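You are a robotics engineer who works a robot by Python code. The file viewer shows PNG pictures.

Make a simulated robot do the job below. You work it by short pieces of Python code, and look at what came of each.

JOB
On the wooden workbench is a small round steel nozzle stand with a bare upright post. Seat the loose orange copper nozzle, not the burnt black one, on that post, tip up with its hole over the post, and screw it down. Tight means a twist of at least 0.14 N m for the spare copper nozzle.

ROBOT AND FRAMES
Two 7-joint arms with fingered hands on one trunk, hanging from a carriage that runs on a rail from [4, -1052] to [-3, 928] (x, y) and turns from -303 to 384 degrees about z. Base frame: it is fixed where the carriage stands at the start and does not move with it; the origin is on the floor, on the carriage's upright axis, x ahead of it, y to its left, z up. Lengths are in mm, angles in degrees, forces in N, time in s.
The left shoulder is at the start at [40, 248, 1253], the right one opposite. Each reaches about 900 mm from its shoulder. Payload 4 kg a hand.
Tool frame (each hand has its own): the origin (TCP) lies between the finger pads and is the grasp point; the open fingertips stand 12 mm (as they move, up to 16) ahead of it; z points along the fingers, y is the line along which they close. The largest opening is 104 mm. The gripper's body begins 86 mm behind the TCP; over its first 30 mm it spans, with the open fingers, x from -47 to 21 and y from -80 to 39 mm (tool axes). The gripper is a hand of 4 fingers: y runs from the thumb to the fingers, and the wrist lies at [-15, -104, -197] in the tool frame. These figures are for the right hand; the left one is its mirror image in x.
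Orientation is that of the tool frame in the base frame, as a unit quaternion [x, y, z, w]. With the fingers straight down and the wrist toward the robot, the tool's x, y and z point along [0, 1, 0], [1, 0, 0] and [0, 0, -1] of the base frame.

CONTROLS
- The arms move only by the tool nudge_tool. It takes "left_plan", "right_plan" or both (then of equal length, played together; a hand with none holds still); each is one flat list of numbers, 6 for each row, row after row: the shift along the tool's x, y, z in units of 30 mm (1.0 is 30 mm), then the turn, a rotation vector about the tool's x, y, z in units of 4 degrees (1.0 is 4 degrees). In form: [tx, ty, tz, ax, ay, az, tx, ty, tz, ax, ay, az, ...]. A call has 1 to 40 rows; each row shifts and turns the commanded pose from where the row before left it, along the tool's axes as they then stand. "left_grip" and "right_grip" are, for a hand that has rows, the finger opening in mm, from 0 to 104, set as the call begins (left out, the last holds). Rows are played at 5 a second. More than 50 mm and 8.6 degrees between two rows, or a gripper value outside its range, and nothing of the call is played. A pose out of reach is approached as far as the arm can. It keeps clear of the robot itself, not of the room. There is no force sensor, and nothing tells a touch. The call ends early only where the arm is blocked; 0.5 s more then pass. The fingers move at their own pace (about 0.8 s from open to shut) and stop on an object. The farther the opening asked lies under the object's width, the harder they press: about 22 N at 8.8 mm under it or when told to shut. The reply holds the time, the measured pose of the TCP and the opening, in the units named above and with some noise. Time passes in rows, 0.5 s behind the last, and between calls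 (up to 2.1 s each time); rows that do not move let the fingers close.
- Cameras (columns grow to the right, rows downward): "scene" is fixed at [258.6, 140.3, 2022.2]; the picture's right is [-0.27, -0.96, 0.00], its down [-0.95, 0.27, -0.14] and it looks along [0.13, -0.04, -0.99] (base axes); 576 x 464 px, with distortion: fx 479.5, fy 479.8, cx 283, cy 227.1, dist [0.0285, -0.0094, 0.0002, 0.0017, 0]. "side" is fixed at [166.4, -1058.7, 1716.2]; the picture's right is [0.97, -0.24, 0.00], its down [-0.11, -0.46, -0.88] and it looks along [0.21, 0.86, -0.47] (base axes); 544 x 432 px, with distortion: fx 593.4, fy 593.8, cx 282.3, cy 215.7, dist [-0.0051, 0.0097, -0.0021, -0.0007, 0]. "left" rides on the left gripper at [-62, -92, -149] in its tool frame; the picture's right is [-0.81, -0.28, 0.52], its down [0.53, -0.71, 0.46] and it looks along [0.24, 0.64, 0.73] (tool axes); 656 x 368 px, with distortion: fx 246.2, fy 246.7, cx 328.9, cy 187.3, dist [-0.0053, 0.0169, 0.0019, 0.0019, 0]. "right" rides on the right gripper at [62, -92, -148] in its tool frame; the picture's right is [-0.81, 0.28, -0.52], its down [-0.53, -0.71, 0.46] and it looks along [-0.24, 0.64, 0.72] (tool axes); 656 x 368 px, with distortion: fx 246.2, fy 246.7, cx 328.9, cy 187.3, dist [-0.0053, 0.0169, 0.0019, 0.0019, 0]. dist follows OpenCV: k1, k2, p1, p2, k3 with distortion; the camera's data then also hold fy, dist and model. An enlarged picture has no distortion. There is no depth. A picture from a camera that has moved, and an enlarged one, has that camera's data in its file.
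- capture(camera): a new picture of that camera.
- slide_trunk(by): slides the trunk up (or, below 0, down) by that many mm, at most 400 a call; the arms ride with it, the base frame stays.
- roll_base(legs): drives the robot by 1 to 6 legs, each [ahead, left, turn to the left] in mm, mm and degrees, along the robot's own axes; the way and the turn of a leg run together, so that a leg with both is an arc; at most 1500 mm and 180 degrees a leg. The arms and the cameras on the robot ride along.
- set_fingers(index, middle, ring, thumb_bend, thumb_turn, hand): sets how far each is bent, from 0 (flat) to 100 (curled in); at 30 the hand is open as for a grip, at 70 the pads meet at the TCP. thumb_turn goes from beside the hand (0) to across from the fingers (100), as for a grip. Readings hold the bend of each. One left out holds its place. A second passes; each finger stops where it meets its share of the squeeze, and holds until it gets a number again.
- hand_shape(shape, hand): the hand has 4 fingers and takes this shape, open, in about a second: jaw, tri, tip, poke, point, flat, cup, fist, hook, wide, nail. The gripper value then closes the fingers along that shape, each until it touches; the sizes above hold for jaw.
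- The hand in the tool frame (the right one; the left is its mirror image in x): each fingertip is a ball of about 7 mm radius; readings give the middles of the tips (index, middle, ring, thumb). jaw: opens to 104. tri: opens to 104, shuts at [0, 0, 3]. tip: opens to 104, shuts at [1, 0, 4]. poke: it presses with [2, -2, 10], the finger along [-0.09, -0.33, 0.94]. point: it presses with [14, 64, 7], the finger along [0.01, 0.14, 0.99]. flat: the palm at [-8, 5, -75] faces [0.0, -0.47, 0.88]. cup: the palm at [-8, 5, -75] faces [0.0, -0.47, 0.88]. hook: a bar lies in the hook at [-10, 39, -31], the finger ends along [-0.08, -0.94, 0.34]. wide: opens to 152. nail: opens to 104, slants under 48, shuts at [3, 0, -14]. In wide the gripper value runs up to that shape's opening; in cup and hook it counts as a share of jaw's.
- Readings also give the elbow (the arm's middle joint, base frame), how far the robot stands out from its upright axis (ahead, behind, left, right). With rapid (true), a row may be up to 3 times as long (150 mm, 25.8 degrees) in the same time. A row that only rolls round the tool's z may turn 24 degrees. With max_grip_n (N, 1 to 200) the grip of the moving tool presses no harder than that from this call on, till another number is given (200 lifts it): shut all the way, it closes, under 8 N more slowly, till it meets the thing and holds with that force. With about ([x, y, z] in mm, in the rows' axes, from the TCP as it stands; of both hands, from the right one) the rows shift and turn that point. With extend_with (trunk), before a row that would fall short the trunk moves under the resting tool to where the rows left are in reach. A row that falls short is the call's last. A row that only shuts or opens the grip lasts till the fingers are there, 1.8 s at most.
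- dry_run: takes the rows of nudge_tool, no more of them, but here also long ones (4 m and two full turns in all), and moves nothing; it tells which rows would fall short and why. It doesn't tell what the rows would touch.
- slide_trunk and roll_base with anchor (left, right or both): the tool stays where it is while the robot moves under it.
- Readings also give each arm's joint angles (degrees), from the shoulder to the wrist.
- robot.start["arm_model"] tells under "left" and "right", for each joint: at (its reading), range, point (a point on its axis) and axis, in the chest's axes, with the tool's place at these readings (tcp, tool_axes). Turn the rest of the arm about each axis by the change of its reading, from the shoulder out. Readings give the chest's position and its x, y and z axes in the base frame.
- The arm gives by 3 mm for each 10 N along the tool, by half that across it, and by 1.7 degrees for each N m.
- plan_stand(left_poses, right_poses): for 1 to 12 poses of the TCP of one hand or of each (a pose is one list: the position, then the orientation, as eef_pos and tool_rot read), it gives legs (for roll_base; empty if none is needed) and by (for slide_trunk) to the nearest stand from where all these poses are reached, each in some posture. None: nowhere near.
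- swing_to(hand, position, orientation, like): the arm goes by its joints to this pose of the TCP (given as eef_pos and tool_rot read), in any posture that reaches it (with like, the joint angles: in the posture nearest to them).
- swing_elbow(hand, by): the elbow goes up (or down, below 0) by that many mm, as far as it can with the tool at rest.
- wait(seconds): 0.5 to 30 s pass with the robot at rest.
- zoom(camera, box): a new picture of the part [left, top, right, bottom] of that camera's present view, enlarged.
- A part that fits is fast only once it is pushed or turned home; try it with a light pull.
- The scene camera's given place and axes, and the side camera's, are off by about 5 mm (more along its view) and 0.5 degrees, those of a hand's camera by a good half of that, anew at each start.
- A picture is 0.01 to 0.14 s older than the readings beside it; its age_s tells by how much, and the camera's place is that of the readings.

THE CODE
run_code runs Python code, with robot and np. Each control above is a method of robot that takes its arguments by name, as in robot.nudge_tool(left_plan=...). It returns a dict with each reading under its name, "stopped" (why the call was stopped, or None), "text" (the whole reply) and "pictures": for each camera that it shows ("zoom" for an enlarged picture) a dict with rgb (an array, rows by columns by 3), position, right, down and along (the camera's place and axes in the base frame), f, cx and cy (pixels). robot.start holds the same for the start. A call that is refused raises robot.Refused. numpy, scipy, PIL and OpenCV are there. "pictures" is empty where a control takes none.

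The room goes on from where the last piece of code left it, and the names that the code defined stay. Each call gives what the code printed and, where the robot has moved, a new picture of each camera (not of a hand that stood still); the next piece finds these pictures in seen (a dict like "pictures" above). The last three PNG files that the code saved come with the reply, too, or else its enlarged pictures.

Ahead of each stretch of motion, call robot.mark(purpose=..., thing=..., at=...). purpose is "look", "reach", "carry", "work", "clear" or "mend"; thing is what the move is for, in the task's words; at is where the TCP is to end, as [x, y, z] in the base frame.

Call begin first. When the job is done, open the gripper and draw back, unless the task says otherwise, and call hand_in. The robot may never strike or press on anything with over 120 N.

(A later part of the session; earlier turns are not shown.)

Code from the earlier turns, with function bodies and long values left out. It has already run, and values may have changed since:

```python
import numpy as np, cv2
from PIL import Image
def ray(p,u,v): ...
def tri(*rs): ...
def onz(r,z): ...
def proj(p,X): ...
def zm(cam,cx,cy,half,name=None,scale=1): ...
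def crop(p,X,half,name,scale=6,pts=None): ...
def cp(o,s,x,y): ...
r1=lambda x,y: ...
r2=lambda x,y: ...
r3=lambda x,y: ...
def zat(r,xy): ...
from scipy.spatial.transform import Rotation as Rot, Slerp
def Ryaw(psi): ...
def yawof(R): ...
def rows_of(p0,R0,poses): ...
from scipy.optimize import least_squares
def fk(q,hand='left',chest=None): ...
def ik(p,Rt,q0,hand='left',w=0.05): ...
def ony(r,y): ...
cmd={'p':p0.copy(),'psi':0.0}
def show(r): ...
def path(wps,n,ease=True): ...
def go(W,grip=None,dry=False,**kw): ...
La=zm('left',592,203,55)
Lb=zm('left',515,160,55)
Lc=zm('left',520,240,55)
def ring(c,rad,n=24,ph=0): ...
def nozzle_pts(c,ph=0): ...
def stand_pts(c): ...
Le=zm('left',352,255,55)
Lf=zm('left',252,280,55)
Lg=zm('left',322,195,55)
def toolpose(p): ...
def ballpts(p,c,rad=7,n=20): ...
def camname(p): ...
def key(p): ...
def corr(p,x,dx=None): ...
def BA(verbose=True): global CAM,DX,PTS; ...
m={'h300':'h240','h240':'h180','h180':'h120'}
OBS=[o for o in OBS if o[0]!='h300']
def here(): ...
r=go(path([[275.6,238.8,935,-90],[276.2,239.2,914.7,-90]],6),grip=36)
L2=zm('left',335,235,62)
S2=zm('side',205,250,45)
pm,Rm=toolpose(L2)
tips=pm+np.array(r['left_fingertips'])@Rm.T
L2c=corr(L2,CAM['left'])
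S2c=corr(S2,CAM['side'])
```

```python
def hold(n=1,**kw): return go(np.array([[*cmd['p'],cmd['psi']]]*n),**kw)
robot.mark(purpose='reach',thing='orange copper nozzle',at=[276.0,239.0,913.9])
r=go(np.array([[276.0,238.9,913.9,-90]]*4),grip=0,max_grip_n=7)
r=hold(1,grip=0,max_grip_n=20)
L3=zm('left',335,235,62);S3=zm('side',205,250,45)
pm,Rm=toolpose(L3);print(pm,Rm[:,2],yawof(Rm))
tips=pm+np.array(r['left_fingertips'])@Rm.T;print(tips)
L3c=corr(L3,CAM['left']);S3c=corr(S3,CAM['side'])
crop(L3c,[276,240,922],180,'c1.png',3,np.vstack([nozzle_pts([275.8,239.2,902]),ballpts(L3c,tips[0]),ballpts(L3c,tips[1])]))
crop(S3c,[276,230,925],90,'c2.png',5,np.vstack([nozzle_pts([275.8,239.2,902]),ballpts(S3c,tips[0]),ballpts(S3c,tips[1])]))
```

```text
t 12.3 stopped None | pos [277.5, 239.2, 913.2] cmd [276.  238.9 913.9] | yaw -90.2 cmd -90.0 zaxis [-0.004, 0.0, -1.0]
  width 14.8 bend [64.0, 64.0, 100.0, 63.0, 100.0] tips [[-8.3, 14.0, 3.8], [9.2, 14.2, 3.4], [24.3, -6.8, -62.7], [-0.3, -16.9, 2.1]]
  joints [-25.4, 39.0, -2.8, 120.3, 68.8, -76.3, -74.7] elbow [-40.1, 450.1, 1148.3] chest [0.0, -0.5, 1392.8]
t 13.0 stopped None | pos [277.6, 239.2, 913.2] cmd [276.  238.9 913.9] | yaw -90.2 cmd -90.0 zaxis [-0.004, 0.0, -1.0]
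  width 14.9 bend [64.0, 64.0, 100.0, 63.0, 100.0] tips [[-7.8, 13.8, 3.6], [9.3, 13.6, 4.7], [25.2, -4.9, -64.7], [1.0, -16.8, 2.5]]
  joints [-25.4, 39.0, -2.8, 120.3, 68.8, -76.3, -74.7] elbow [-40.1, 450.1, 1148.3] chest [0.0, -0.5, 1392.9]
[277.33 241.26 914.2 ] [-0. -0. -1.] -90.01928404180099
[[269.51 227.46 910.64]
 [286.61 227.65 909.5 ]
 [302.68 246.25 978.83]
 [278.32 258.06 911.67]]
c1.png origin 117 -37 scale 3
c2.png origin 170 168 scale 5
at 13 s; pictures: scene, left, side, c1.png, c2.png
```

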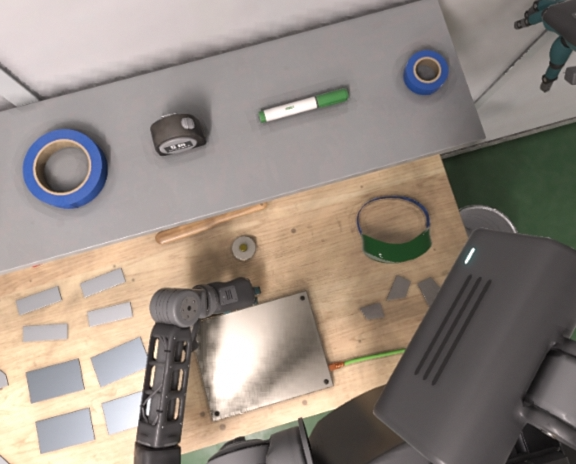

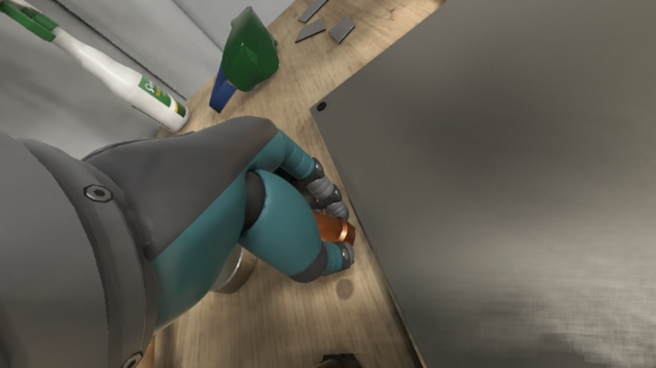

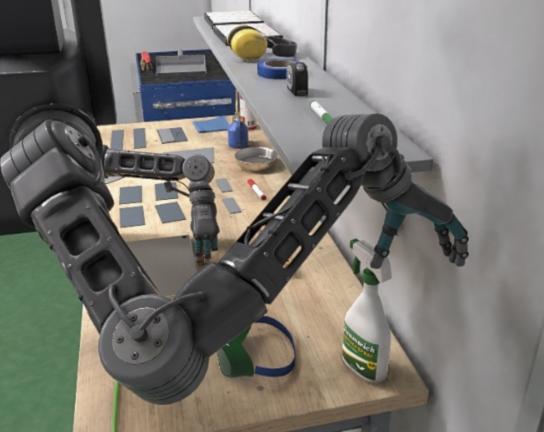

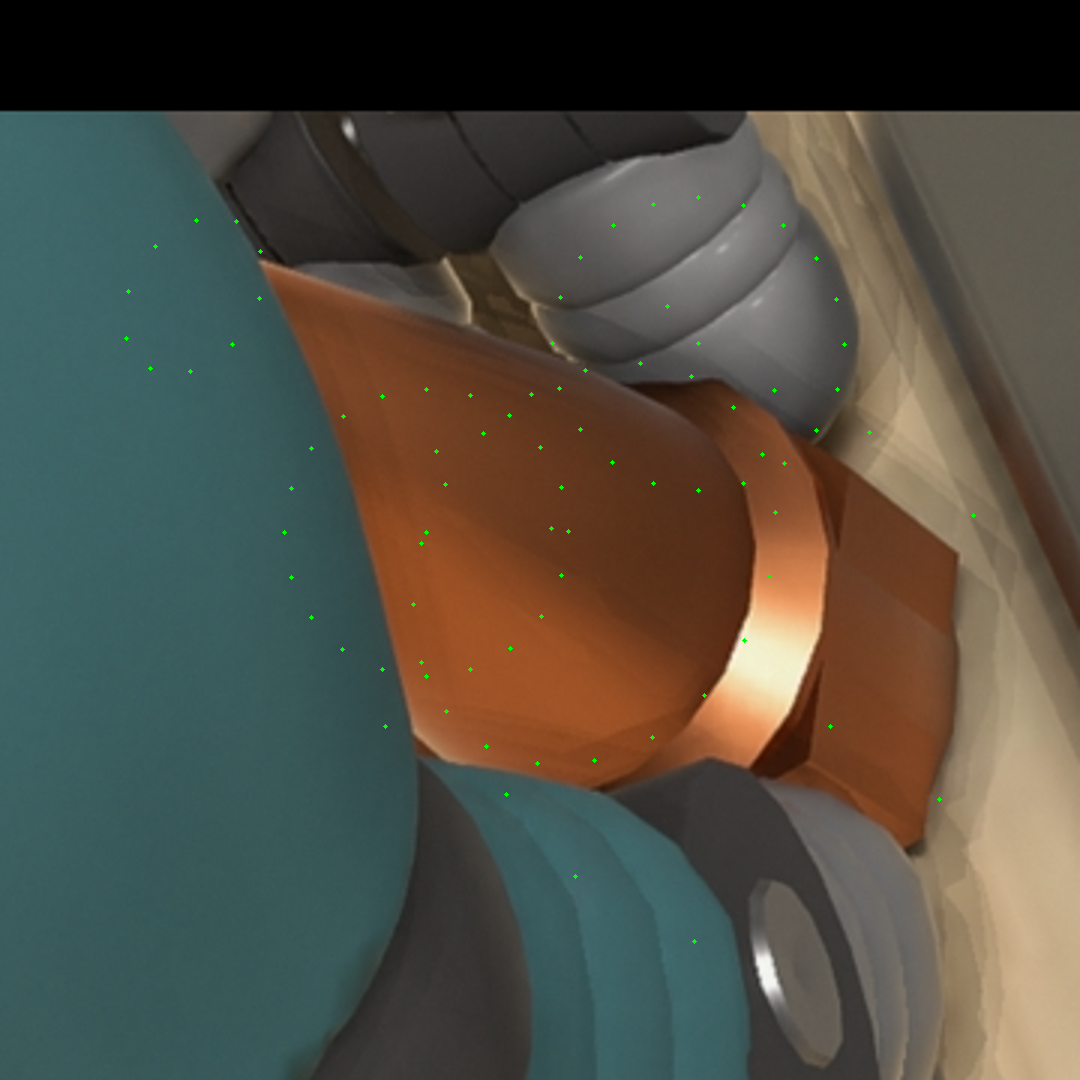

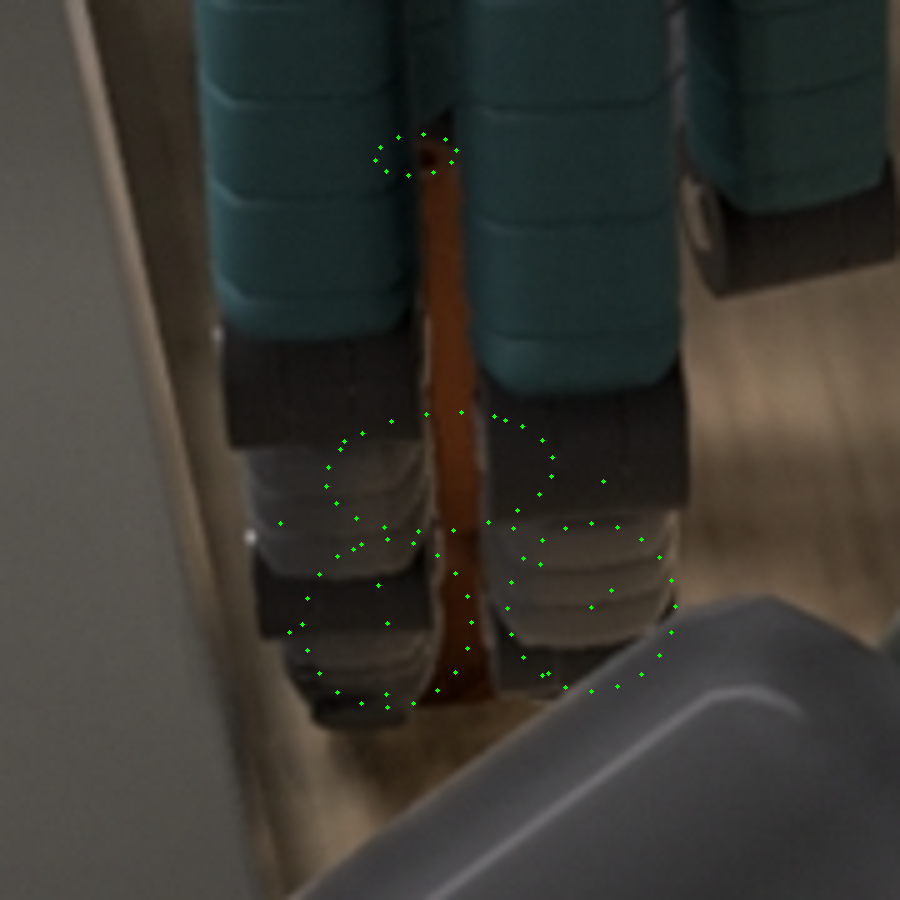

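```python
POST=np.array([387.7,203.2,930.6])
W=path([[280,238,945,-84],[340,220,965,-15],[387.7,203.2,955,60]],24)
print(np.round(W,1))
go(W,dry=True)
W2=np.vstack([[[280,238,945,-84],[340,220,965,-15]],[[387.7,203.2,940,a_] for a_ in range(30,121,10)]])
go(W2,dry=True)
W3=np.vstack([[[280,238,945,-84],[340,220,965,-15]],[[387.7,203.2,940,a_] for a_ in range(60,-256,-15)]])
go(W3,dry=True)
```

```text
[[278.3 238.4 936.1 -86.5]
 [281.3 237.7 946.2 -82.3]
 [285.  236.7 949.5 -77.4]
 [289.6 235.5 952.6 -71.9]
 [294.8 234.1 955.6 -66. ]
 [300.6 232.4 958.2 -59.5]
 [306.9 230.5 960.5 -52.7]
 [313.6 228.4 962.2 -45.6]
 [320.5 226.3 963.5 -38.1]
 [327.3 224.1 964.4 -30.5]
 [333.9 222.  964.9 -22.8]
 [340.  220.  965.  -15. ]
 [345.7 218.1 965.   -7.2]
 [351.2 216.3 964.8   0.5]
 [356.4 214.5 964.5   8.1]
 [361.4 212.8 964.   15.6]
 [366.1 211.2 963.3  22.7]
 [370.4 209.7 962.4  29.5]
 [374.3 208.3 961.3  36. ]
 [377.8 207.  960.1  41.9]
 [380.9 205.8 958.8  47.4]
 [383.6 204.8 957.5  52.3]
 [385.9 203.9 956.2  56.5]
 [387.7 203.2 955.   60. ]]
every row is in reach
left fingertips at the last pose, as now bent (base frame): [[403.0, 212.0, 951.0], [389.0, 221.0, 951.0], [365.0, 212.0, 1020.0], [381.0, 190.0, 952.0]]
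left hand would fall short: row 11, 12 (row 11: joint 6, 7 at its end (1 is at the shoulder); short by 3.0 mm and 7.0 degrees; another posture of the arm reaches the last pose; with extend_with the robot looks for a place from which the rows are in reach)
left fingertips at the last pose, as now bent (base frame): [[389.0, 220.0, 936.0], [375.0, 212.0, 936.0], [370.0, 187.0, 1005.0], [397.0, 190.0, 937.0]]
every row is in reach
left fingertips at the last pose, as now bent (base frame): [[394.0, 219.0, 936.0], [377.0, 215.0, 936.0], [367.0, 193.0, 1005.0], [394.0, 188.0, 937.0]]
at 13 s; pictures: scene, side
```

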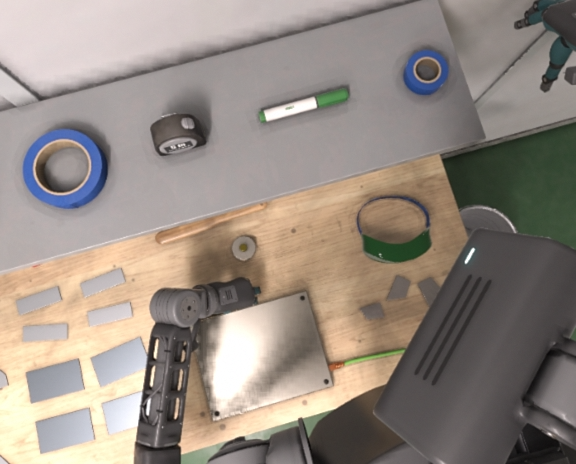

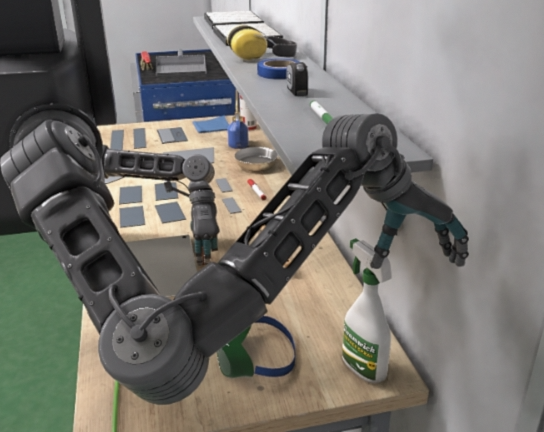

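```python
cmd['p']=np.array([277.3,239.6,913.7])  # re-zero on the mean of the readings
robot.mark(purpose='carry',thing='orange copper nozzle',at=[387.2,202.4,956])
W0=np.array([[277.3,239.6,918,-90],[277.5,239.6,927,-89.5],[278.5,239.3,937,-87.5]])
sv=dict(cmd);cmd={'p':W0[-1,:3],'psi':W0[-1,3]}
W1=path([[290,235.5,955,-72],[340,219,965,-10],[387.2,202.4,956,60]],23);cmd=sv
W=np.vstack([W0,W1]);print(np.abs(np.diff(W[:,3])).max())
r=go(W)
```

```text
8.013274159154452
t 18.8 stopped None | pos [388.8, 201.8, 956.6] cmd [387.2 202.4 956. ] | yaw 59.7 cmd 60.0 zaxis [0.002, 0.001, -1.0]
  width 13.3 bend [64.0, 64.0, 100.0, 64.0, 100.0] tips [[-9.0, 13.9, 4.3], [9.3, 13.6, 4.7], [24.8, -4.0, -66.5], [1.0, -16.8, 2.5]]
  joints [-10.3, 4.2, -24.0, 120.0, -38.1, -101.3, 73.8] elbow [9.4, 255.1, 1066.4] chest [-0.4, 0.7, 1393.5]
at 19 s; pictures: scene, left, side
```

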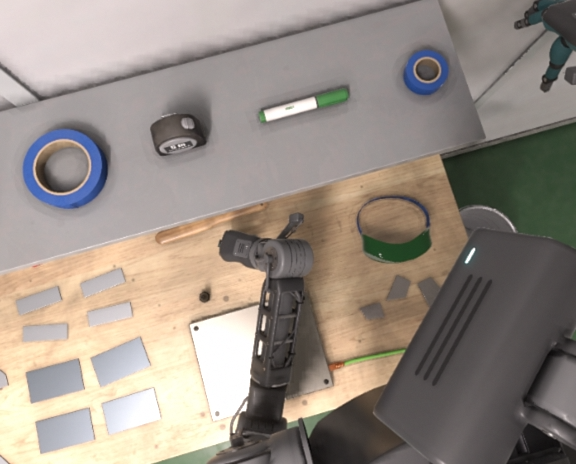

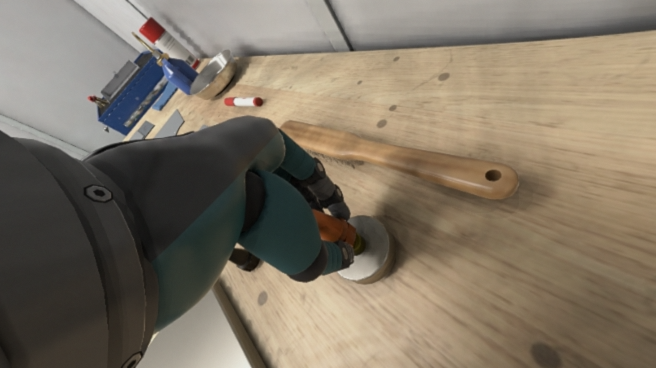

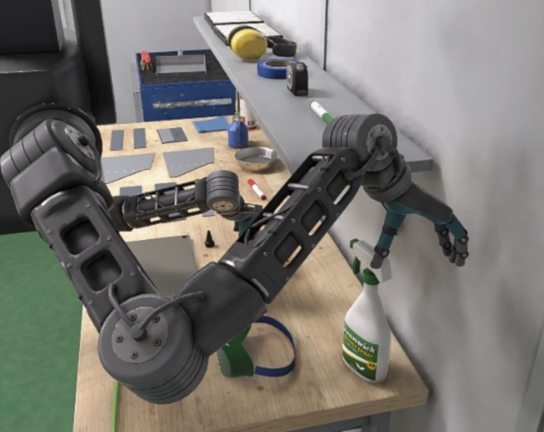

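```python
L4=zm('left',355,245,70);L4b=zm('left',340,232,55)
pm,Rm=toolpose(L4);print(pm,Rm[:,2],yawof(Rm))
L4c=corr(L4,CAM['left']);L4bc=corr(L4b,CAM['left'])
def in_tool(pts,pm,Rm): return pm+np.array(pts)@Rm.T
# nozzle model in the tool frame as it was on the bench
NZ_T=(nozzle_pts([0,0,0])*[1,-1,-1])+[0,0.95,12.2]
crop(L4c,[388,203,925],180,'c1.png',3,np.vstack([stand_pts([387.7,203.2,919.0])]))
crop(L4bc,pm+[0,0,5],180,'c2.png',3,in_tool(NZ_T,pm,Rm))
```

```text
[389.8  201.75 957.  ] [ 0.  0. -1.] 59.872098106556486
c1.png origin 130 14 scale 3
c2.png origin 89 -2 scale 3
at 19 s; pictures: c1.png, c2.png
```

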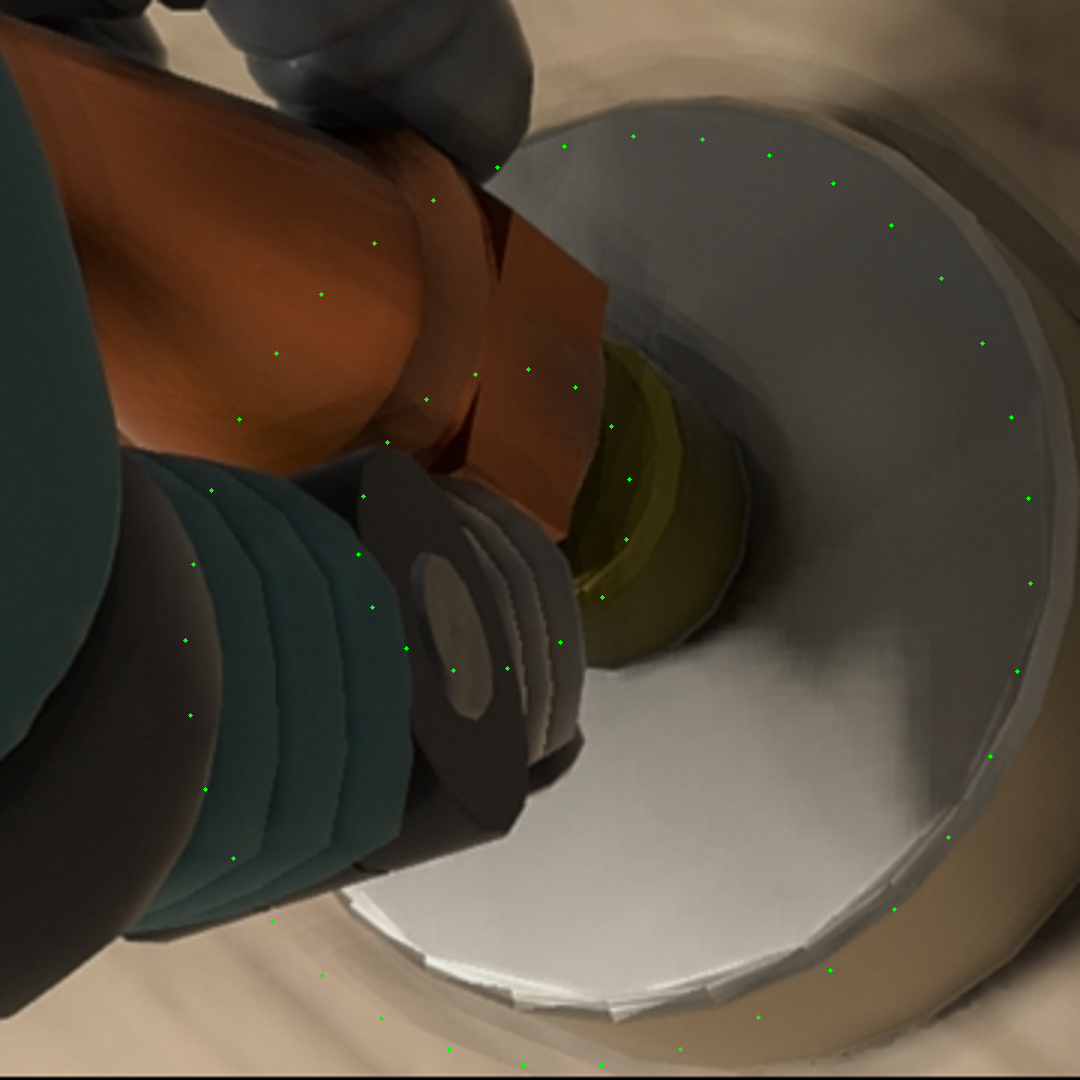

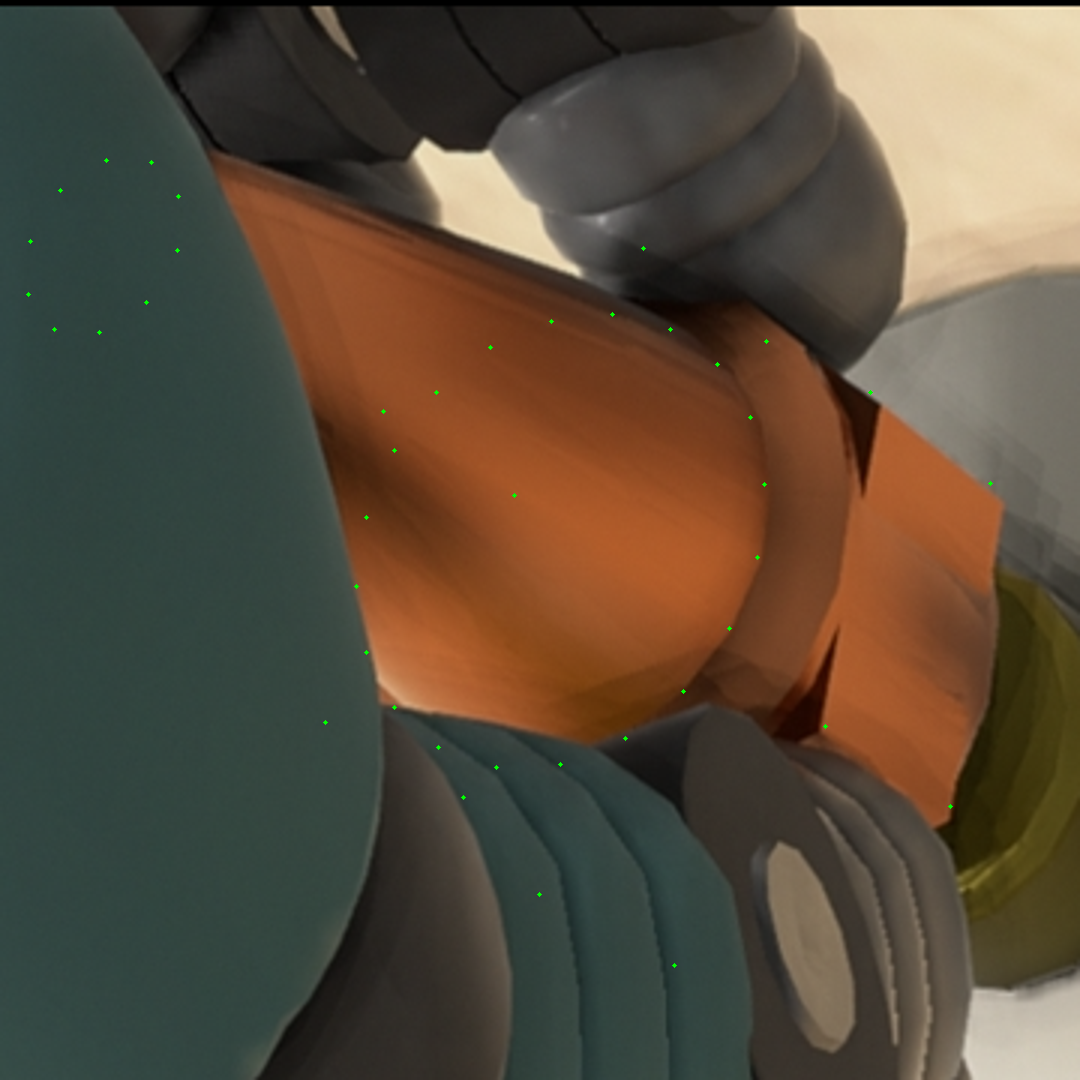

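```python
from scipy.ndimage import map_coordinates, gaussian_filter
def snap(p,pts,rng=3.0):
    # move each point of a polyline along its normal to the strongest colour edge
    im=gaussian_filter(p['rgb'].astype(float),(0.7,0.7,0));pts=np.array(pts,float);out=[]
    T=np.gradient(pts,axis=0);T/=np.linalg.norm(T,axis=1)[:,None]
    for q,t in zip(pts,T):
        n=np.array([-t[1],t[0]]);s=np.arange(-rng-1,rng+1.01,.25)
        prof=np.mean([[map_coordinates(im[...,c],[q[1]+s*n[1]+k*t[1],q[0]+s*n[0]+k*t[0]],order=1) for c in range(3)] for k in (-2,-1,0,1,2)],0)
        g=np.linalg.norm(prof[:,4:]-prof[:,:-4],axis=0);out.append(q+s[2:-2][np.argmax(g)]*n)
    return np.array(out)
def CP(o,s,L): return [cp(o,s,*q) for q in L]
def mark_pts(p,pts,name,scale=2,extra=None):
    im=np.array(Image.fromarray(p['rgb']).resize((p['rgb'].shape[1]*scale,p['rgb'].shape[0]*scale),Image.BICUBIC))
    im=(255*(im/255.)**0.7).astype(np.uint8)
    for col,PP_ in (((0,255,0),pts),((0,120,255),extra)):
        if PP_ is None: continue
        for q in PP_: cv2.circle(im,(int(round((q[0]+.5)*scale-.5)),int(round((q[1]+.5)*scale-.5))),2,col,-1)
    Image.fromarray(im).save(name)
def cc(p): return corr(p,CAM[camname(p)],DX.get(key(p)))
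# --- shapes from the earlier calibrated views
Lbc,Lfc,Lec,Lac=cc(Lb),cc(Lf),cc(Le),cc(La)
topface_b=snap(Lb,CP((145,-94),3,[(95,410),(68,500),(72,570),(115,660),(222,730),(310,758),(402,772),(502,772),(606,752),(700,722),(790,676),(905,560),(940,440),(915,355)]),2)
postbase_b=snap(Lb,CP((145,-94),3,[(350,515),(400,548),(470,560),(540,545),(597,512)]),2)
posttop_b=snap(Lb,CP((145,-94),3,[(343,385),(380,335),(440,302),(510,293),(575,302),(622,340)]),2)
postbase_f=snap(Lf,CP((161,-42),3,[(505,440),(538,490),(546,560),(528,640),(480,715),(430,745)]),2)
postin_f=snap(Lf,CP((161,-42),3,[(362,420),(388,490),(380,570),(345,640),(290,690),(240,705)]),2)
topface_f=snap(Lf,CP((161,-42),3,[(783,590),(770,670),(745,745),(690,850),(615,945),(560,1000)]),2)
def circ_res(p,pts,c,r_): return np.array([np.linalg.norm((onz(ray(p,*q),c[2])-c)[:2])-r_ for q in pts])
def f(x):
    cx,cy,zt,rt,rp,zp,rin=x
    return np.r_[circ_res(Lbc,topface_b,np.array([cx,cy,zt]),rt),circ_res(Lfc,topface_f,np.array([cx,cy,zt]),rt),circ_res(Lbc,postbase_b,np.array([cx,cy,zt]),rp),circ_res(Lfc,postbase_f,np.array([cx,cy,zt]),rp),
      circ_res(Lfc,postin_f,np.array([cx,cy,zp]),rin),circ_res(Lbc,posttop_b,np.array([cx,cy,zp-.5]),rp-.3)]
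s=least_squares(f,[387.7,203.2,919,27,8.8,930.6,7.8]);print(s.x,np.round(s.fun,2));ST=s.x
topface4=snap(L4,CP((130,14),3,[(700,108),(780,118),(850,140),(960,225),(1030,360),(1052,500),(1040,630),(990,760),(900,870),(805,945),(700,988),(608,1003),(512,990),(430,955),(350,890)]),2.5)
postin4=snap(L4,CP((130,14),3,[(612,355),(645,400),(655,460),(635,530),(590,570)]),2.5)
postbase4=snap(L4,CP((130,14),3,[(740,445),(752,500),(740,580),(690,640),(620,668)]),2.5)
def fit_stand(p,tf,pin,pb,zfix=None):
    def f(x):
        c=np.array([x[0],x[1],x[2] if zfix is None else zfix])
        return np.r_[circ_res(p,tf,c,ST[3]),circ_res(p,pb,c,ST[4]),circ_res(p,pin,c+[0,0,ST[5]-ST[2]],ST[6])]
    s=least_squares(f,[387,203,919]);print(s.x,np.round(s.fun,2));return s.x
fit_stand(L4c,topface4,postin4,postbase4);fit_stand(L4c,topface4,postin4,postbase4,ST[2])
mark_pts(L4,np.vstack([topface4,postin4,postbase4]),'c1.png')
mark_pts(Lb,np.vstack([topface_b,postbase_b,posttop_b]),'c2.png')
mark_pts(Lf,np.vstack([topface_f,postbase_f,postin_f]),'c3.png')
```

```text
[388.03 203.09 919.64  27.     8.59 930.77   7.64] [-0.27 -0.26  0.2   0.28  0.03 -0.25  0.08 -0.07  0.29 -0.2   0.13 -0.   -0.29 -0.12 -0.29  0.29  0.11  0.93 -0.19 -0.38  0.64  0.38 -0.16 -0.17
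  0.02  0.42  0.36 -0.85 -0.54  0.23  0.03  0.56 -0.    0.21 -0.49 -0.31  0.03  0.1  -0.13 -0.28 -0.02 -0.11  0.09]
[391.29 202.26 920.33] [-0.03  0.11  0.4  -0.18 -0.16 -0.04 -0.11 -0.15 -0.54  0.02 -0.47  0.47  0.31  0.16 -0.17  0.66 -0.21 -0.07  0.63 -0.   -0.2   0.27 -0.24  0.14
  0.15]
[391.28 202.6  919.  ] [ 0.09  0.22  0.5  -0.11 -0.11 -0.   -0.08 -0.12 -0.51  0.06 -0.42  0.54  0.39  0.26 -0.06  0.66 -0.24 -0.11  0.6  -0.   -0.18  0.24 -0.3   0.08
  0.09]
at 19 s; pictures: c1.png, c2.png, c3.png
```

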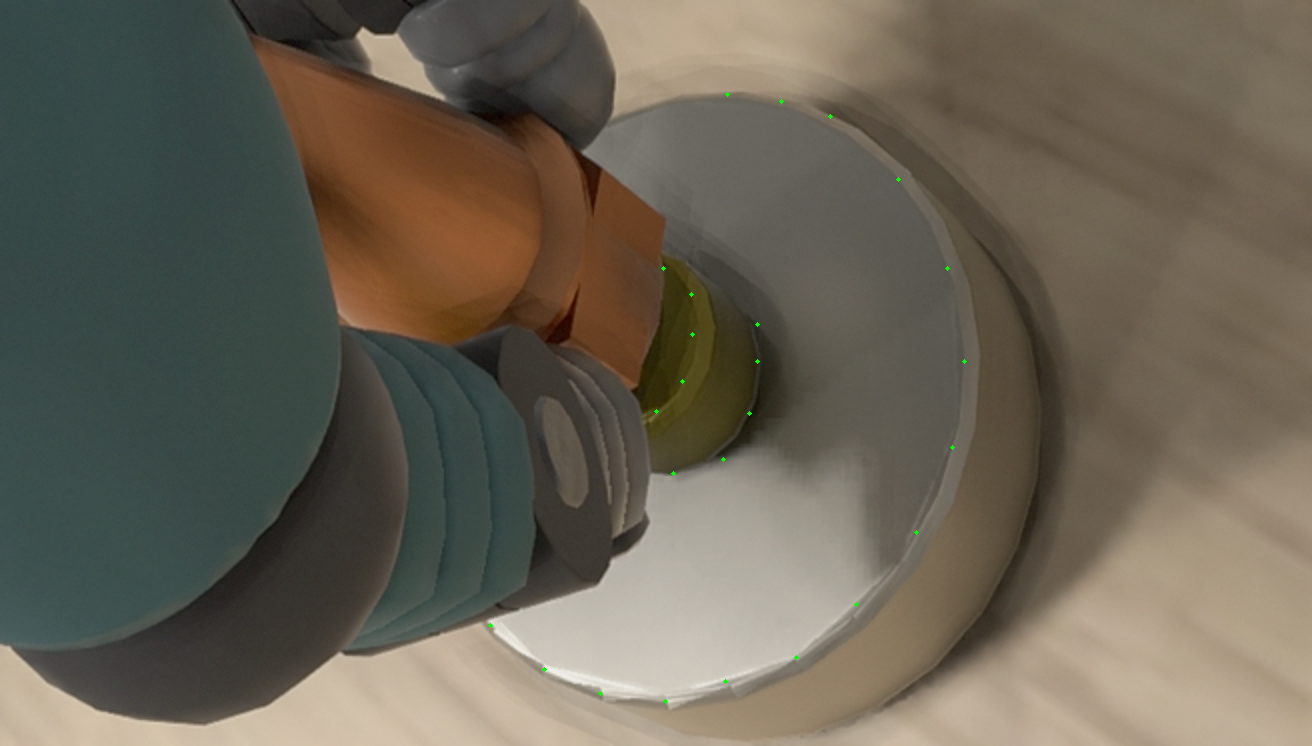

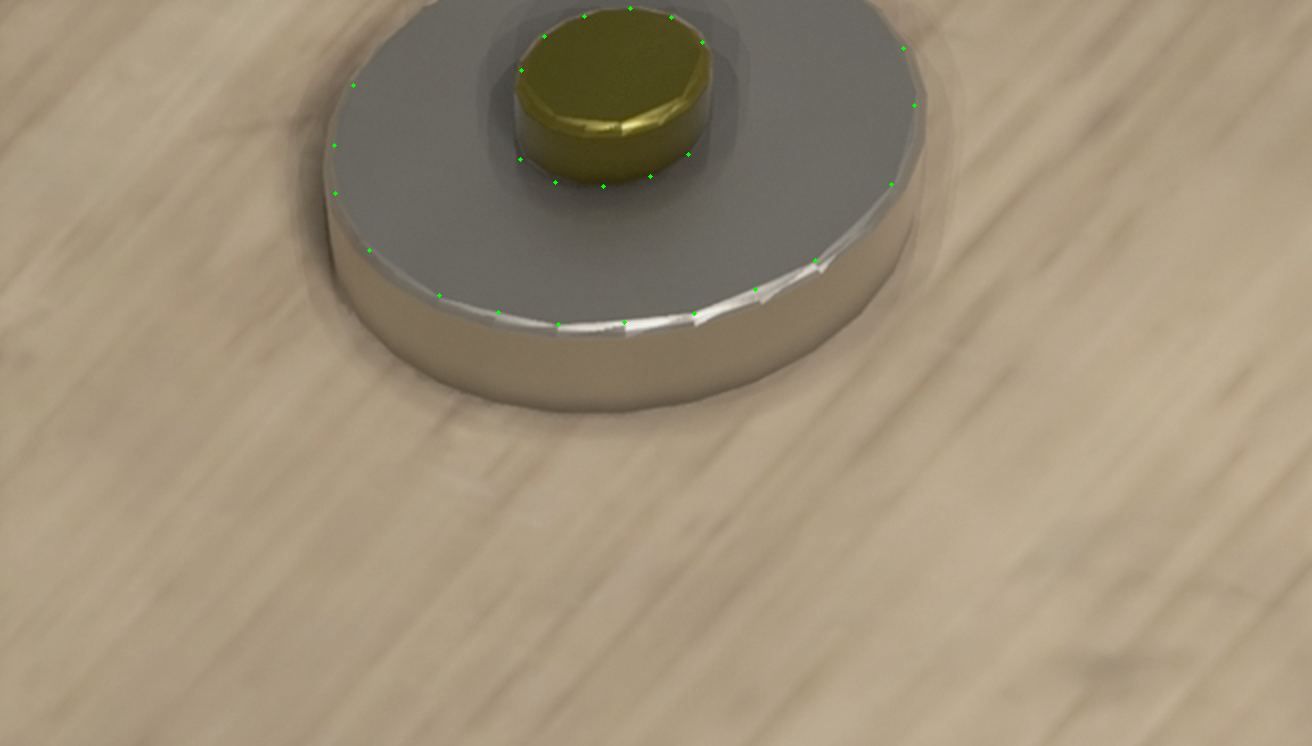

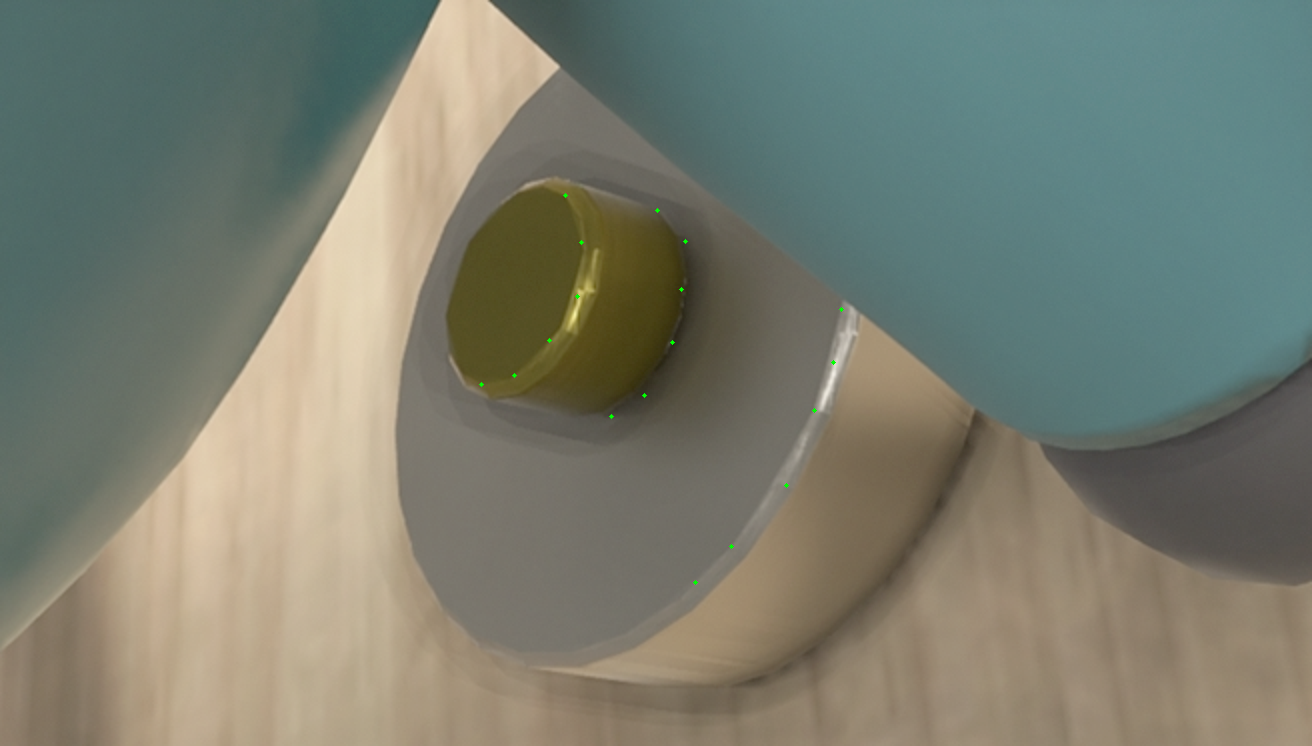

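```python
def nz_res(p,D,c,Rn,sh):
    # D: image features; c underside centre; Rn nozzle axes; sh shape
    Rh,zb,zt,rc,zc,r1_,r2_,rk,zk=sh
    def loc(q):
        o,d=ray(p,*q);return Rn.T@(o-c),Rn.T@d
    res=[]
    sc=np.linalg.norm(p['position']-c)/p['f']
    for (an,top),q in D.get('v',{}).items():
        X=c+Rn@np.array([Rh*np.cos(np.radians(an)),Rh*np.sin(np.radians(an)),zt if top else zb]);res+=list((proj(p,X)[0]-q)*sc)
    if 'tip' in D: res+=list((proj(p,c+Rn@[0,0,46.5])[0]-D['tip'])*sc)
    for nm,rr_,zz in (('base',rc,zc),('rim',rk,zk)):
        for q in D.get(nm,[]):
            res.append(0.8*(np.linalg.norm(onz(loc(q),zz)[:2])-rr_))
    zs=np.linspace(zc,46,120);prof=np.interp(zs,[zc,21,33,46],[rc,r1_,r2_,3.7])
    for q in D.get('sil',[]):
        o,d=loc(q);X=o+np.outer((zs-o[2])/d[2],d);res.append(np.min(np.linalg.norm(X[:,:2],axis=1)-prof))
    return np.array(res)
oe,oa=(141,-19),(228,11)
De={'v':{(240,1):cp(oe,3,625,364),(180,1):cp(oe,3,836,513),(180,0):cp(oe,3,928,572),(120,1):cp(oe,3,806,806),(120,0):cp(oe,3,902,859)},'tip':cp(oe,3,226,435),
    'sil':np.vstack([snap(Le,CP(oe,3,[(300,361),(400,377),(500,394),(540,401)])),snap(Le,CP(oe,3,[(185,519),(250,594),(320,675),(375,735)]))]),
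    'base':snap(Le,CP(oe,3,[(735,530),(748,590),(745,660),(722,730),(685,780)])),'rim':snap(Le,CP(oe,3,[(800,520),(819,600),(815,680),(795,760),(750,825)]))}
Da={'v':{(0,1):cp(oa,3,189,425),(60,1):cp(oa,3,197,622),(60,0):cp(oa,3,163,691),(120,1):cp(oa,3,484,746),(120,0):cp(oa,3,438,814),(240,1):cp(oa,3,752,449),(180,0):cp(oa,3,716,733)},'tip':cp(oa,3,632.5,279),
    'sil':np.vstack([snap(La,CP(oa,3,[(530,255),(470,290),(420,322),(385,345)])),snap(La,CP(oa,3,[(730,320),(732,370),(734,420),(735,440)]))]),
    'base':snap(La,CP(oa,3,[(440,660),(520,664),(600,653),(660,630)])),'rim':snap(La,CP(oa,3,[(430,713),(520,720),(600,711),(680,685)]))}
def f(x):
    Rn=Rot.from_euler('z',x[3],degrees=True).as_matrix()
    return np.r_[nz_res(Lec,De,x[:3],Rn,x[4:]),nz_res(Lac,Da,x[:3],Rn,x[4:])]
s=least_squares(f,[275.8,239.2,902,0,13.6,1.7,12.5,9.5,15.5,9.1,6.5,11.8,13]);print(s.x,np.round(s.fun,2));SH=s.x[4:]
o3,o4=(117,-37),(89,-2)
D3={'v':{(180,1):cp(o3,3,848,478),(180,0):cp(o3,3,958,553),(120,1):cp(o3,3,808,760),(120,0):cp(o3,3,921,843)},
    'sil':np.vstack([snap(L3,CP(o3,3,[(280,265),(400,300),(480,328),(600,376)])),snap(L3,CP(o3,3,[(418,738),(440,755)]),2)]),
    'base':snap(L3,CP(o3,3,[(745,490),(755,560),(748,630),(722,690),(690,725)])),'rim':snap(L3,CP(o3,3,[(812,480),(828,550),(822,630),(795,705),(755,760)]))}
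D4={'v':{(180,1):cp(o4,3,881,404),(180,0):cp(o4,3,1003,505),(120,1):cp(o4,3,822,735),(120,0):cp(o4,3,947,823)},
    'sil':np.vstack([snap(L4b,CP(o4,3,[(230,156),(330,190),(450,232),(570,275)])),snap(L4b,CP(o4,3,[(382,684),(405,703)]),2)]),
    'base':snap(L4b,CP(o4,3,[(755,405),(767,470),(762,550),(738,620),(705,668)])),'rim':snap(L4b,CP(o4,3,[(835,400),(852,480),(842,570),(820,640),(790,695)]))}
def fit_nz(p,D,c0,yaw0,zprior=None,tilt_sd=None,verbose=True):
    def RN(x): return Rot.from_rotvec(np.radians([x[3],x[4],0])).as_matrix()@Rot.from_euler('z',x[5],degrees=True).as_matrix()
    def f(x):
        r_=nz_res(p,D,x[:3],RN(x),SH)/0.15
        if zprior is not None: r_=np.r_[r_,(x[2]-zprior[0])/zprior[1]]
        if tilt_sd: r_=np.r_[r_,x[3:5]/tilt_sd]
        return r_
    s=least_squares(f,np.r_[c0,0,0,yaw0],diff_step=None);sd=np.sqrt(np.diag(np.linalg.inv(s.jac.T@s.jac)))
    pm,Rm=toolpose(p0_of[id(p)]) if id(p) in p0_of else (np.zeros(3),np.eye(3))
    if verbose: print('c',s.x[:3],'tilt xy',s.x[3:5],'yaw %.1f'%s.x[5],'sd',sd,'rms %.2f'%(0.15*np.sqrt(np.mean(s.fun**2))),'| tool: c',Rm.T@(s.x[:3]-pm),'axis',np.degrees(Rm.T@RN(s.x)[:,2])[:2])
    return s.x,RN(s.x)
p0_of={id(L3c):L3,id(L4bc):L4b,id(Lec):Le}
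fit_nz(Lec,De,[276,239,902],0)
fit_nz(L3c,D3,[277,240,902],0);fit_nz(L3c,D3,[277,240,902],0,(902.3,.5))
x4,R4=fit_nz(L4bc,D4,[390,202,945],150);x4,R4=fit_nz(L4bc,D4,[390,202,945],150,(944.7,.7))
mark_pts(L4b,np.vstack([D4['sil'],D4['base'],D4['rim'],list(D4['v'].values())]),'c1.png',extra=proj(L4bc,x4[:3]+nozzle_pts([0,0,0])@R4.T))
```

```text
[275.79 239.28 902.29   0.13  13.45   1.72  12.41   9.35  15.33   8.95   6.36  11.69  12.52] [-0.03 -0.03 -0.07 -0.3  -0.17 -0.17  0.03 -0.03 -0.09 -0.08 -0.04  0.02  0.05  0.04  0.   -0.03  0.04  0.03 -0.09 -0.14 -0.17  0.56  0.03  0.07
 -0.1   0.26 -0.09  0.09  0.08 -0.07  0.09 -0.18  0.1   0.12 -0.15  0.04 -0.07  0.18 -0.08  0.07 -0.04  0.14 -0.11 -0.02  0.02  0.08 -0.03 -0.01
 -0.04 -0.01 -0.1  -0.08 -0.06  0.05 -0.02  0.05  0.02 -0.14 -0.12 -0.04 -0.06 -0.09]
c [275.69 239.51 902.63] tilt xy [ 0.09 -0.07] yaw -0.1 sd [0.19 0.29 0.72 0.28 0.26 0.38] rms 0.14 | tool: c [ 6.08 -4.48 52.69] axis [-0.12  0.14]
c [277.18 240.75 901.87] tilt xy [2.33 0.22] yaw -0.3 sd [0.29 0.43 0.81 0.61 0.42 0.56] rms 0.18 | tool: c [-0.12  0.49 12.33] axis [0.09 2.42]
c [277.08 240.91 902.19] tilt xy [2.24 0.21] yaw -0.3 sd [0.19 0.28 0.43 0.57 0.42 0.55] rms 0.18 | tool: c [-0.22  0.34 12.01] axis [0.08 2.32]
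c [390.31 202.01 944.43] tilt xy [-2.25  0.93] yaw 147.3 sd [0.13 0.5  0.81 0.69 0.3  0.57] rms 0.15 | tool: c [-0.32  0.43 12.57] axis [0.38 2.61]
c [390.31 201.92 944.58] tilt xy [-2.2   0.92] yaw 147.3 sd [0.13 0.36 0.53 0.66 0.3  0.56] rms 0.15 | tool: c [-0.37  0.36 12.41] axis [0.37 2.56]
at 19 s; pictures: c1.png
```

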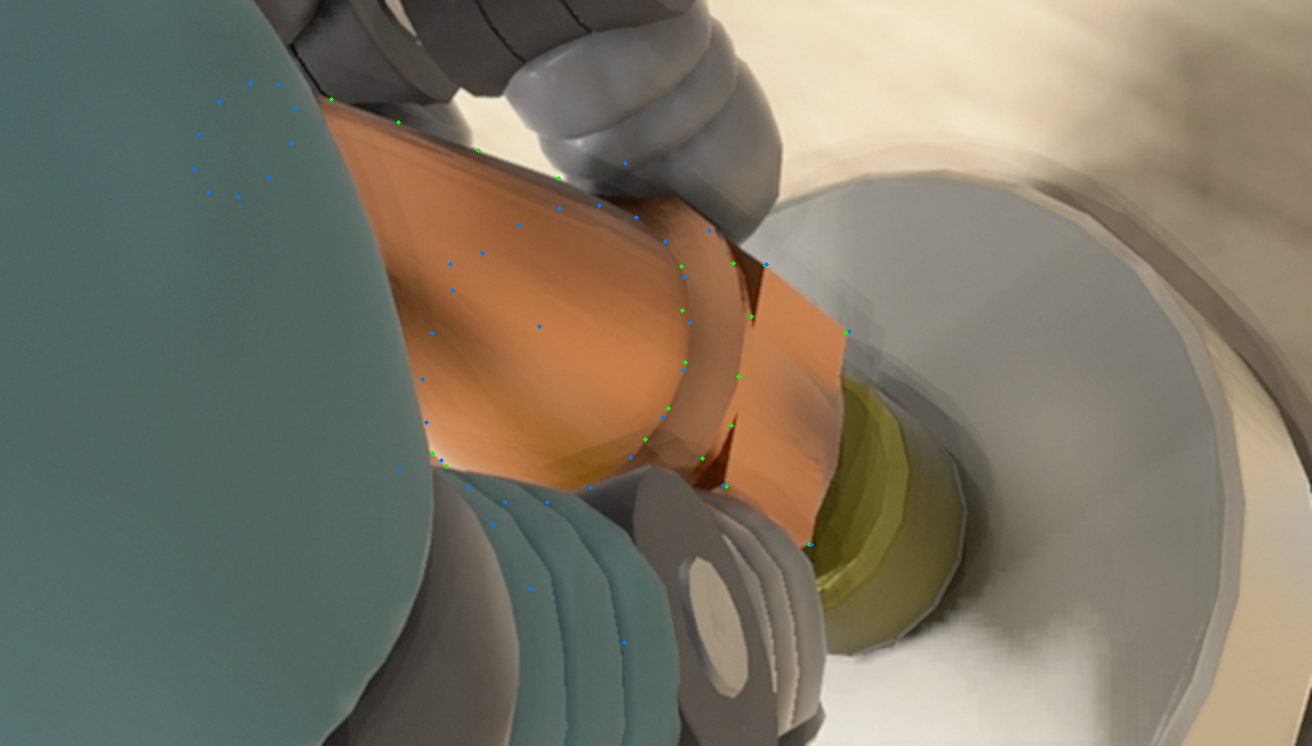

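```python
c_t=np.array([-0.35,0.4,12.4]);TILT=-2.4
def Rt(psi,tilt): return Ryaw(psi)@Rot.from_euler('x',tilt,degrees=True).as_matrix()
cur={'p':cmd['p'].copy(),'R':Ryaw(cmd['psi'])}
nz={'C':cmd['p']+Ryaw(cmd['psi'])@c_t,'psi':cmd['psi'],'tilt':0.0};print(nz)
def gon(Wn,grip=None,dry=False,**kw):
    # rows: nozzle underside x,y,z, heading, tilt
    poses=[(np.array(w[:3])-Rt(w[3],w[4])@c_t,Rt(w[3],w[4])) for w in Wn]
    rows=rows_of(cur['p'],cur['R'],poses)
    if dry: print(robot.dry_run(left_plan=rows)['text']);return
    if grip is not None: kw['left_grip']=grip
    r=robot.nudge_tool(left_plan=rows,**kw)
    cur['p'],cur['R']=poses[-1];w=Wn[-1];nz.update(C=np.array(w[:3],float),psi=float(w[3]),tilt=float(w[4]))
    cmd['p']=cur['p'];cmd['psi']=nz['psi'];show(r)
    if r['stopped'] or 'short' in r['text']: print(r['text'])
    return r
def lin(to,n,ease=True):
    a_=np.r_[nz['C'],nz['psi'],nz['tilt']];s=np.linspace(0,1,n+1)[1:]
    if ease: s=0.5*s+0.5*(3*s**2-2*s**3)
    return a_+np.outer(s,np.array(to,float)-a_)
robot.mark(purpose='carry',thing='orange copper nozzle',at=[388.5,203,935])
r=gon(lin([388.7,203.0,932.4,60,TILT],4))
L5=zm('left',352,238,66);L5c=corr(L5,CAM['left']);p0_of[id(L5c)]=L5
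pm,Rm=toolpose(L5);print(pm,np.degrees(Rm[:,2]),yawof(Rm))
```

```text
{'C': array([387.7 , 202.57, 943.6 ]), 'psi': 59.99999999999999, 'tilt': 0.0}
t 20.1 stopped None | pos [387.2, 202.1, 945.8] cmd [387.9 202.4 944.8] | yaw 60.1 cmd 60.0 zaxis [0.022, 0.037, -0.999]
  width 14.0 bend [65.0, 65.0, 100.0, 64.0, 100.0] tips [[-8.5, 13.1, 4.4], [9.3, 13.6, 4.7], [24.8, -4.0, -66.5], [1.0, -16.8, 2.5]]
  joints [-10.9, 4.5, -25.2, 117.9, -40.6, -99.6, 76.2] elbow [6.1, 260.7, 1068.7] chest [-0.3, 0.6, 1393.5]
[389.03 202.22 944.88] [  1.16   2.22 -57.24] 60.29171588994645
at 20 s; pictures: scene, left, side, 045_zoom.png
```

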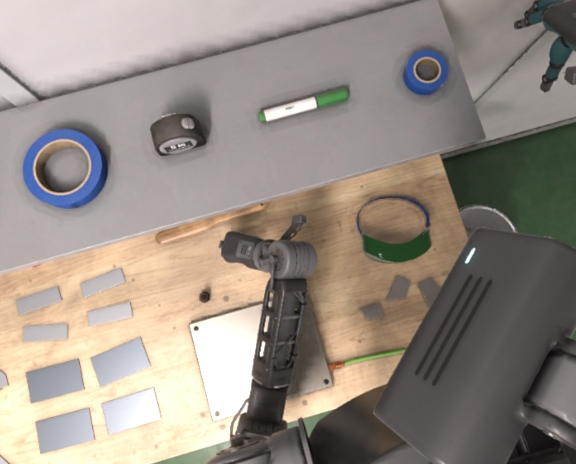

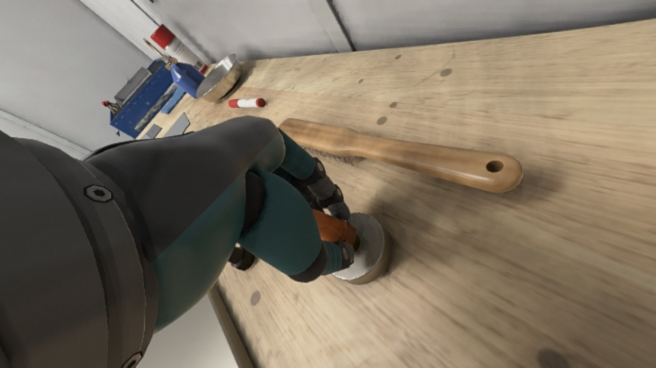

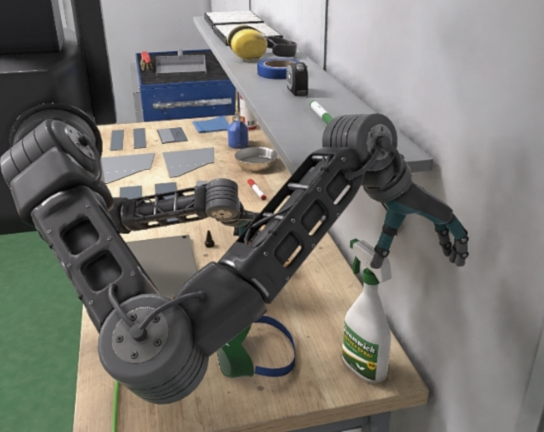

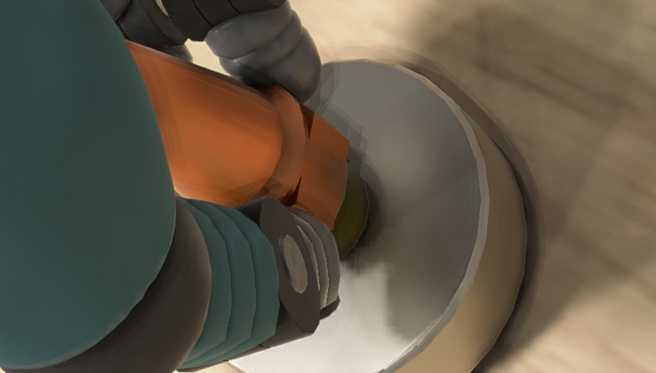

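```python
def warp(p_from,p_to,pts):
    # same camera mount: carry pixels from one enlargement to another
    pts=np.atleast_2d(np.array(pts,float));return (pts-[p_from['cx'],p_from['cy']])*p_to['f']/p_from['f']+[p_to['cx'],p_to['cy']]
def stand_auto(p,c0,name=None,fixz=None,show_=True):
    pc=corr(p,CAM['left']);pm,Rm=toolpose(p);c=np.array(c0,float)
    H,W_=p['rgb'].shape[:2]
    for it,rng in enumerate((9,4,2)):
        # outer foot of the chamfer and inner edge on the side toward the camera / index finger
        ang=np.radians(np.arange(-130,-209,-4));dirs=np.stack([np.cos(ang),np.sin(ang),0*ang],1)
        ang=np.radians(np.arange(128,256,4));dirs=np.stack([np.cos(ang),np.sin(ang),0*ang],1)@Ryaw(yawof(Rm)).T
        q=proj(pc,c+ST[3]*dirs);ok=(q[:,1]>8)&(q[:,1]<H-8)&(q[:,0]<W_-8);q=snap(p,q[ok],rng)
        def f(x):
            return np.r_[circ_res(pc,q,x,ST[3])/.3,(x[2]-c0[2])/.7]
        c=least_squares(f,c,loss='soft_l1').x
    return c,q
c5,q5=stand_auto(L5,[390,202.8,919.4]);print(c5)
D5={'v':{k:warp(L4b,L5,v)[0] for k,v in D4['v'].items()}}
D5['sil']=np.vstack([snap(L5,warp(L4b,L5,D4['sil'][:4])),snap(L5,warp(L4b,L5,D4['sil'][4:]),2)])
D5['base']=snap(L5,warp(L4b,L5,D4['base']),2);D5['rim']=snap(L5,warp(L4b,L5,D4['rim']),2)
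x5,R5=fit_nz(L5c,D5,[390,202,932],147,(pm[2]-12.4,.5))
mark_pts(L5,np.vstack([q5,D5['sil'],D5['base'],D5['rim'],list(D5['v'].values())]),'c1.png',extra=proj(L5c,np.vstack([ring(c5,ST[4],24),ring(c5,ST[3],40),ring(x5[:3],11.7,24)])))
```

```text
[390.69 202.71 918.33]
c [389.78 202.78 932.55] tilt xy [-0.15  0.02] yaw 147.6 sd [0.13 0.33 0.42 0.64 0.3  0.56] rms 0.17 | tool: c [-0.39  0.32 12.35] axis [0.15 2.65]
at 20 s; pictures: c1.png
```

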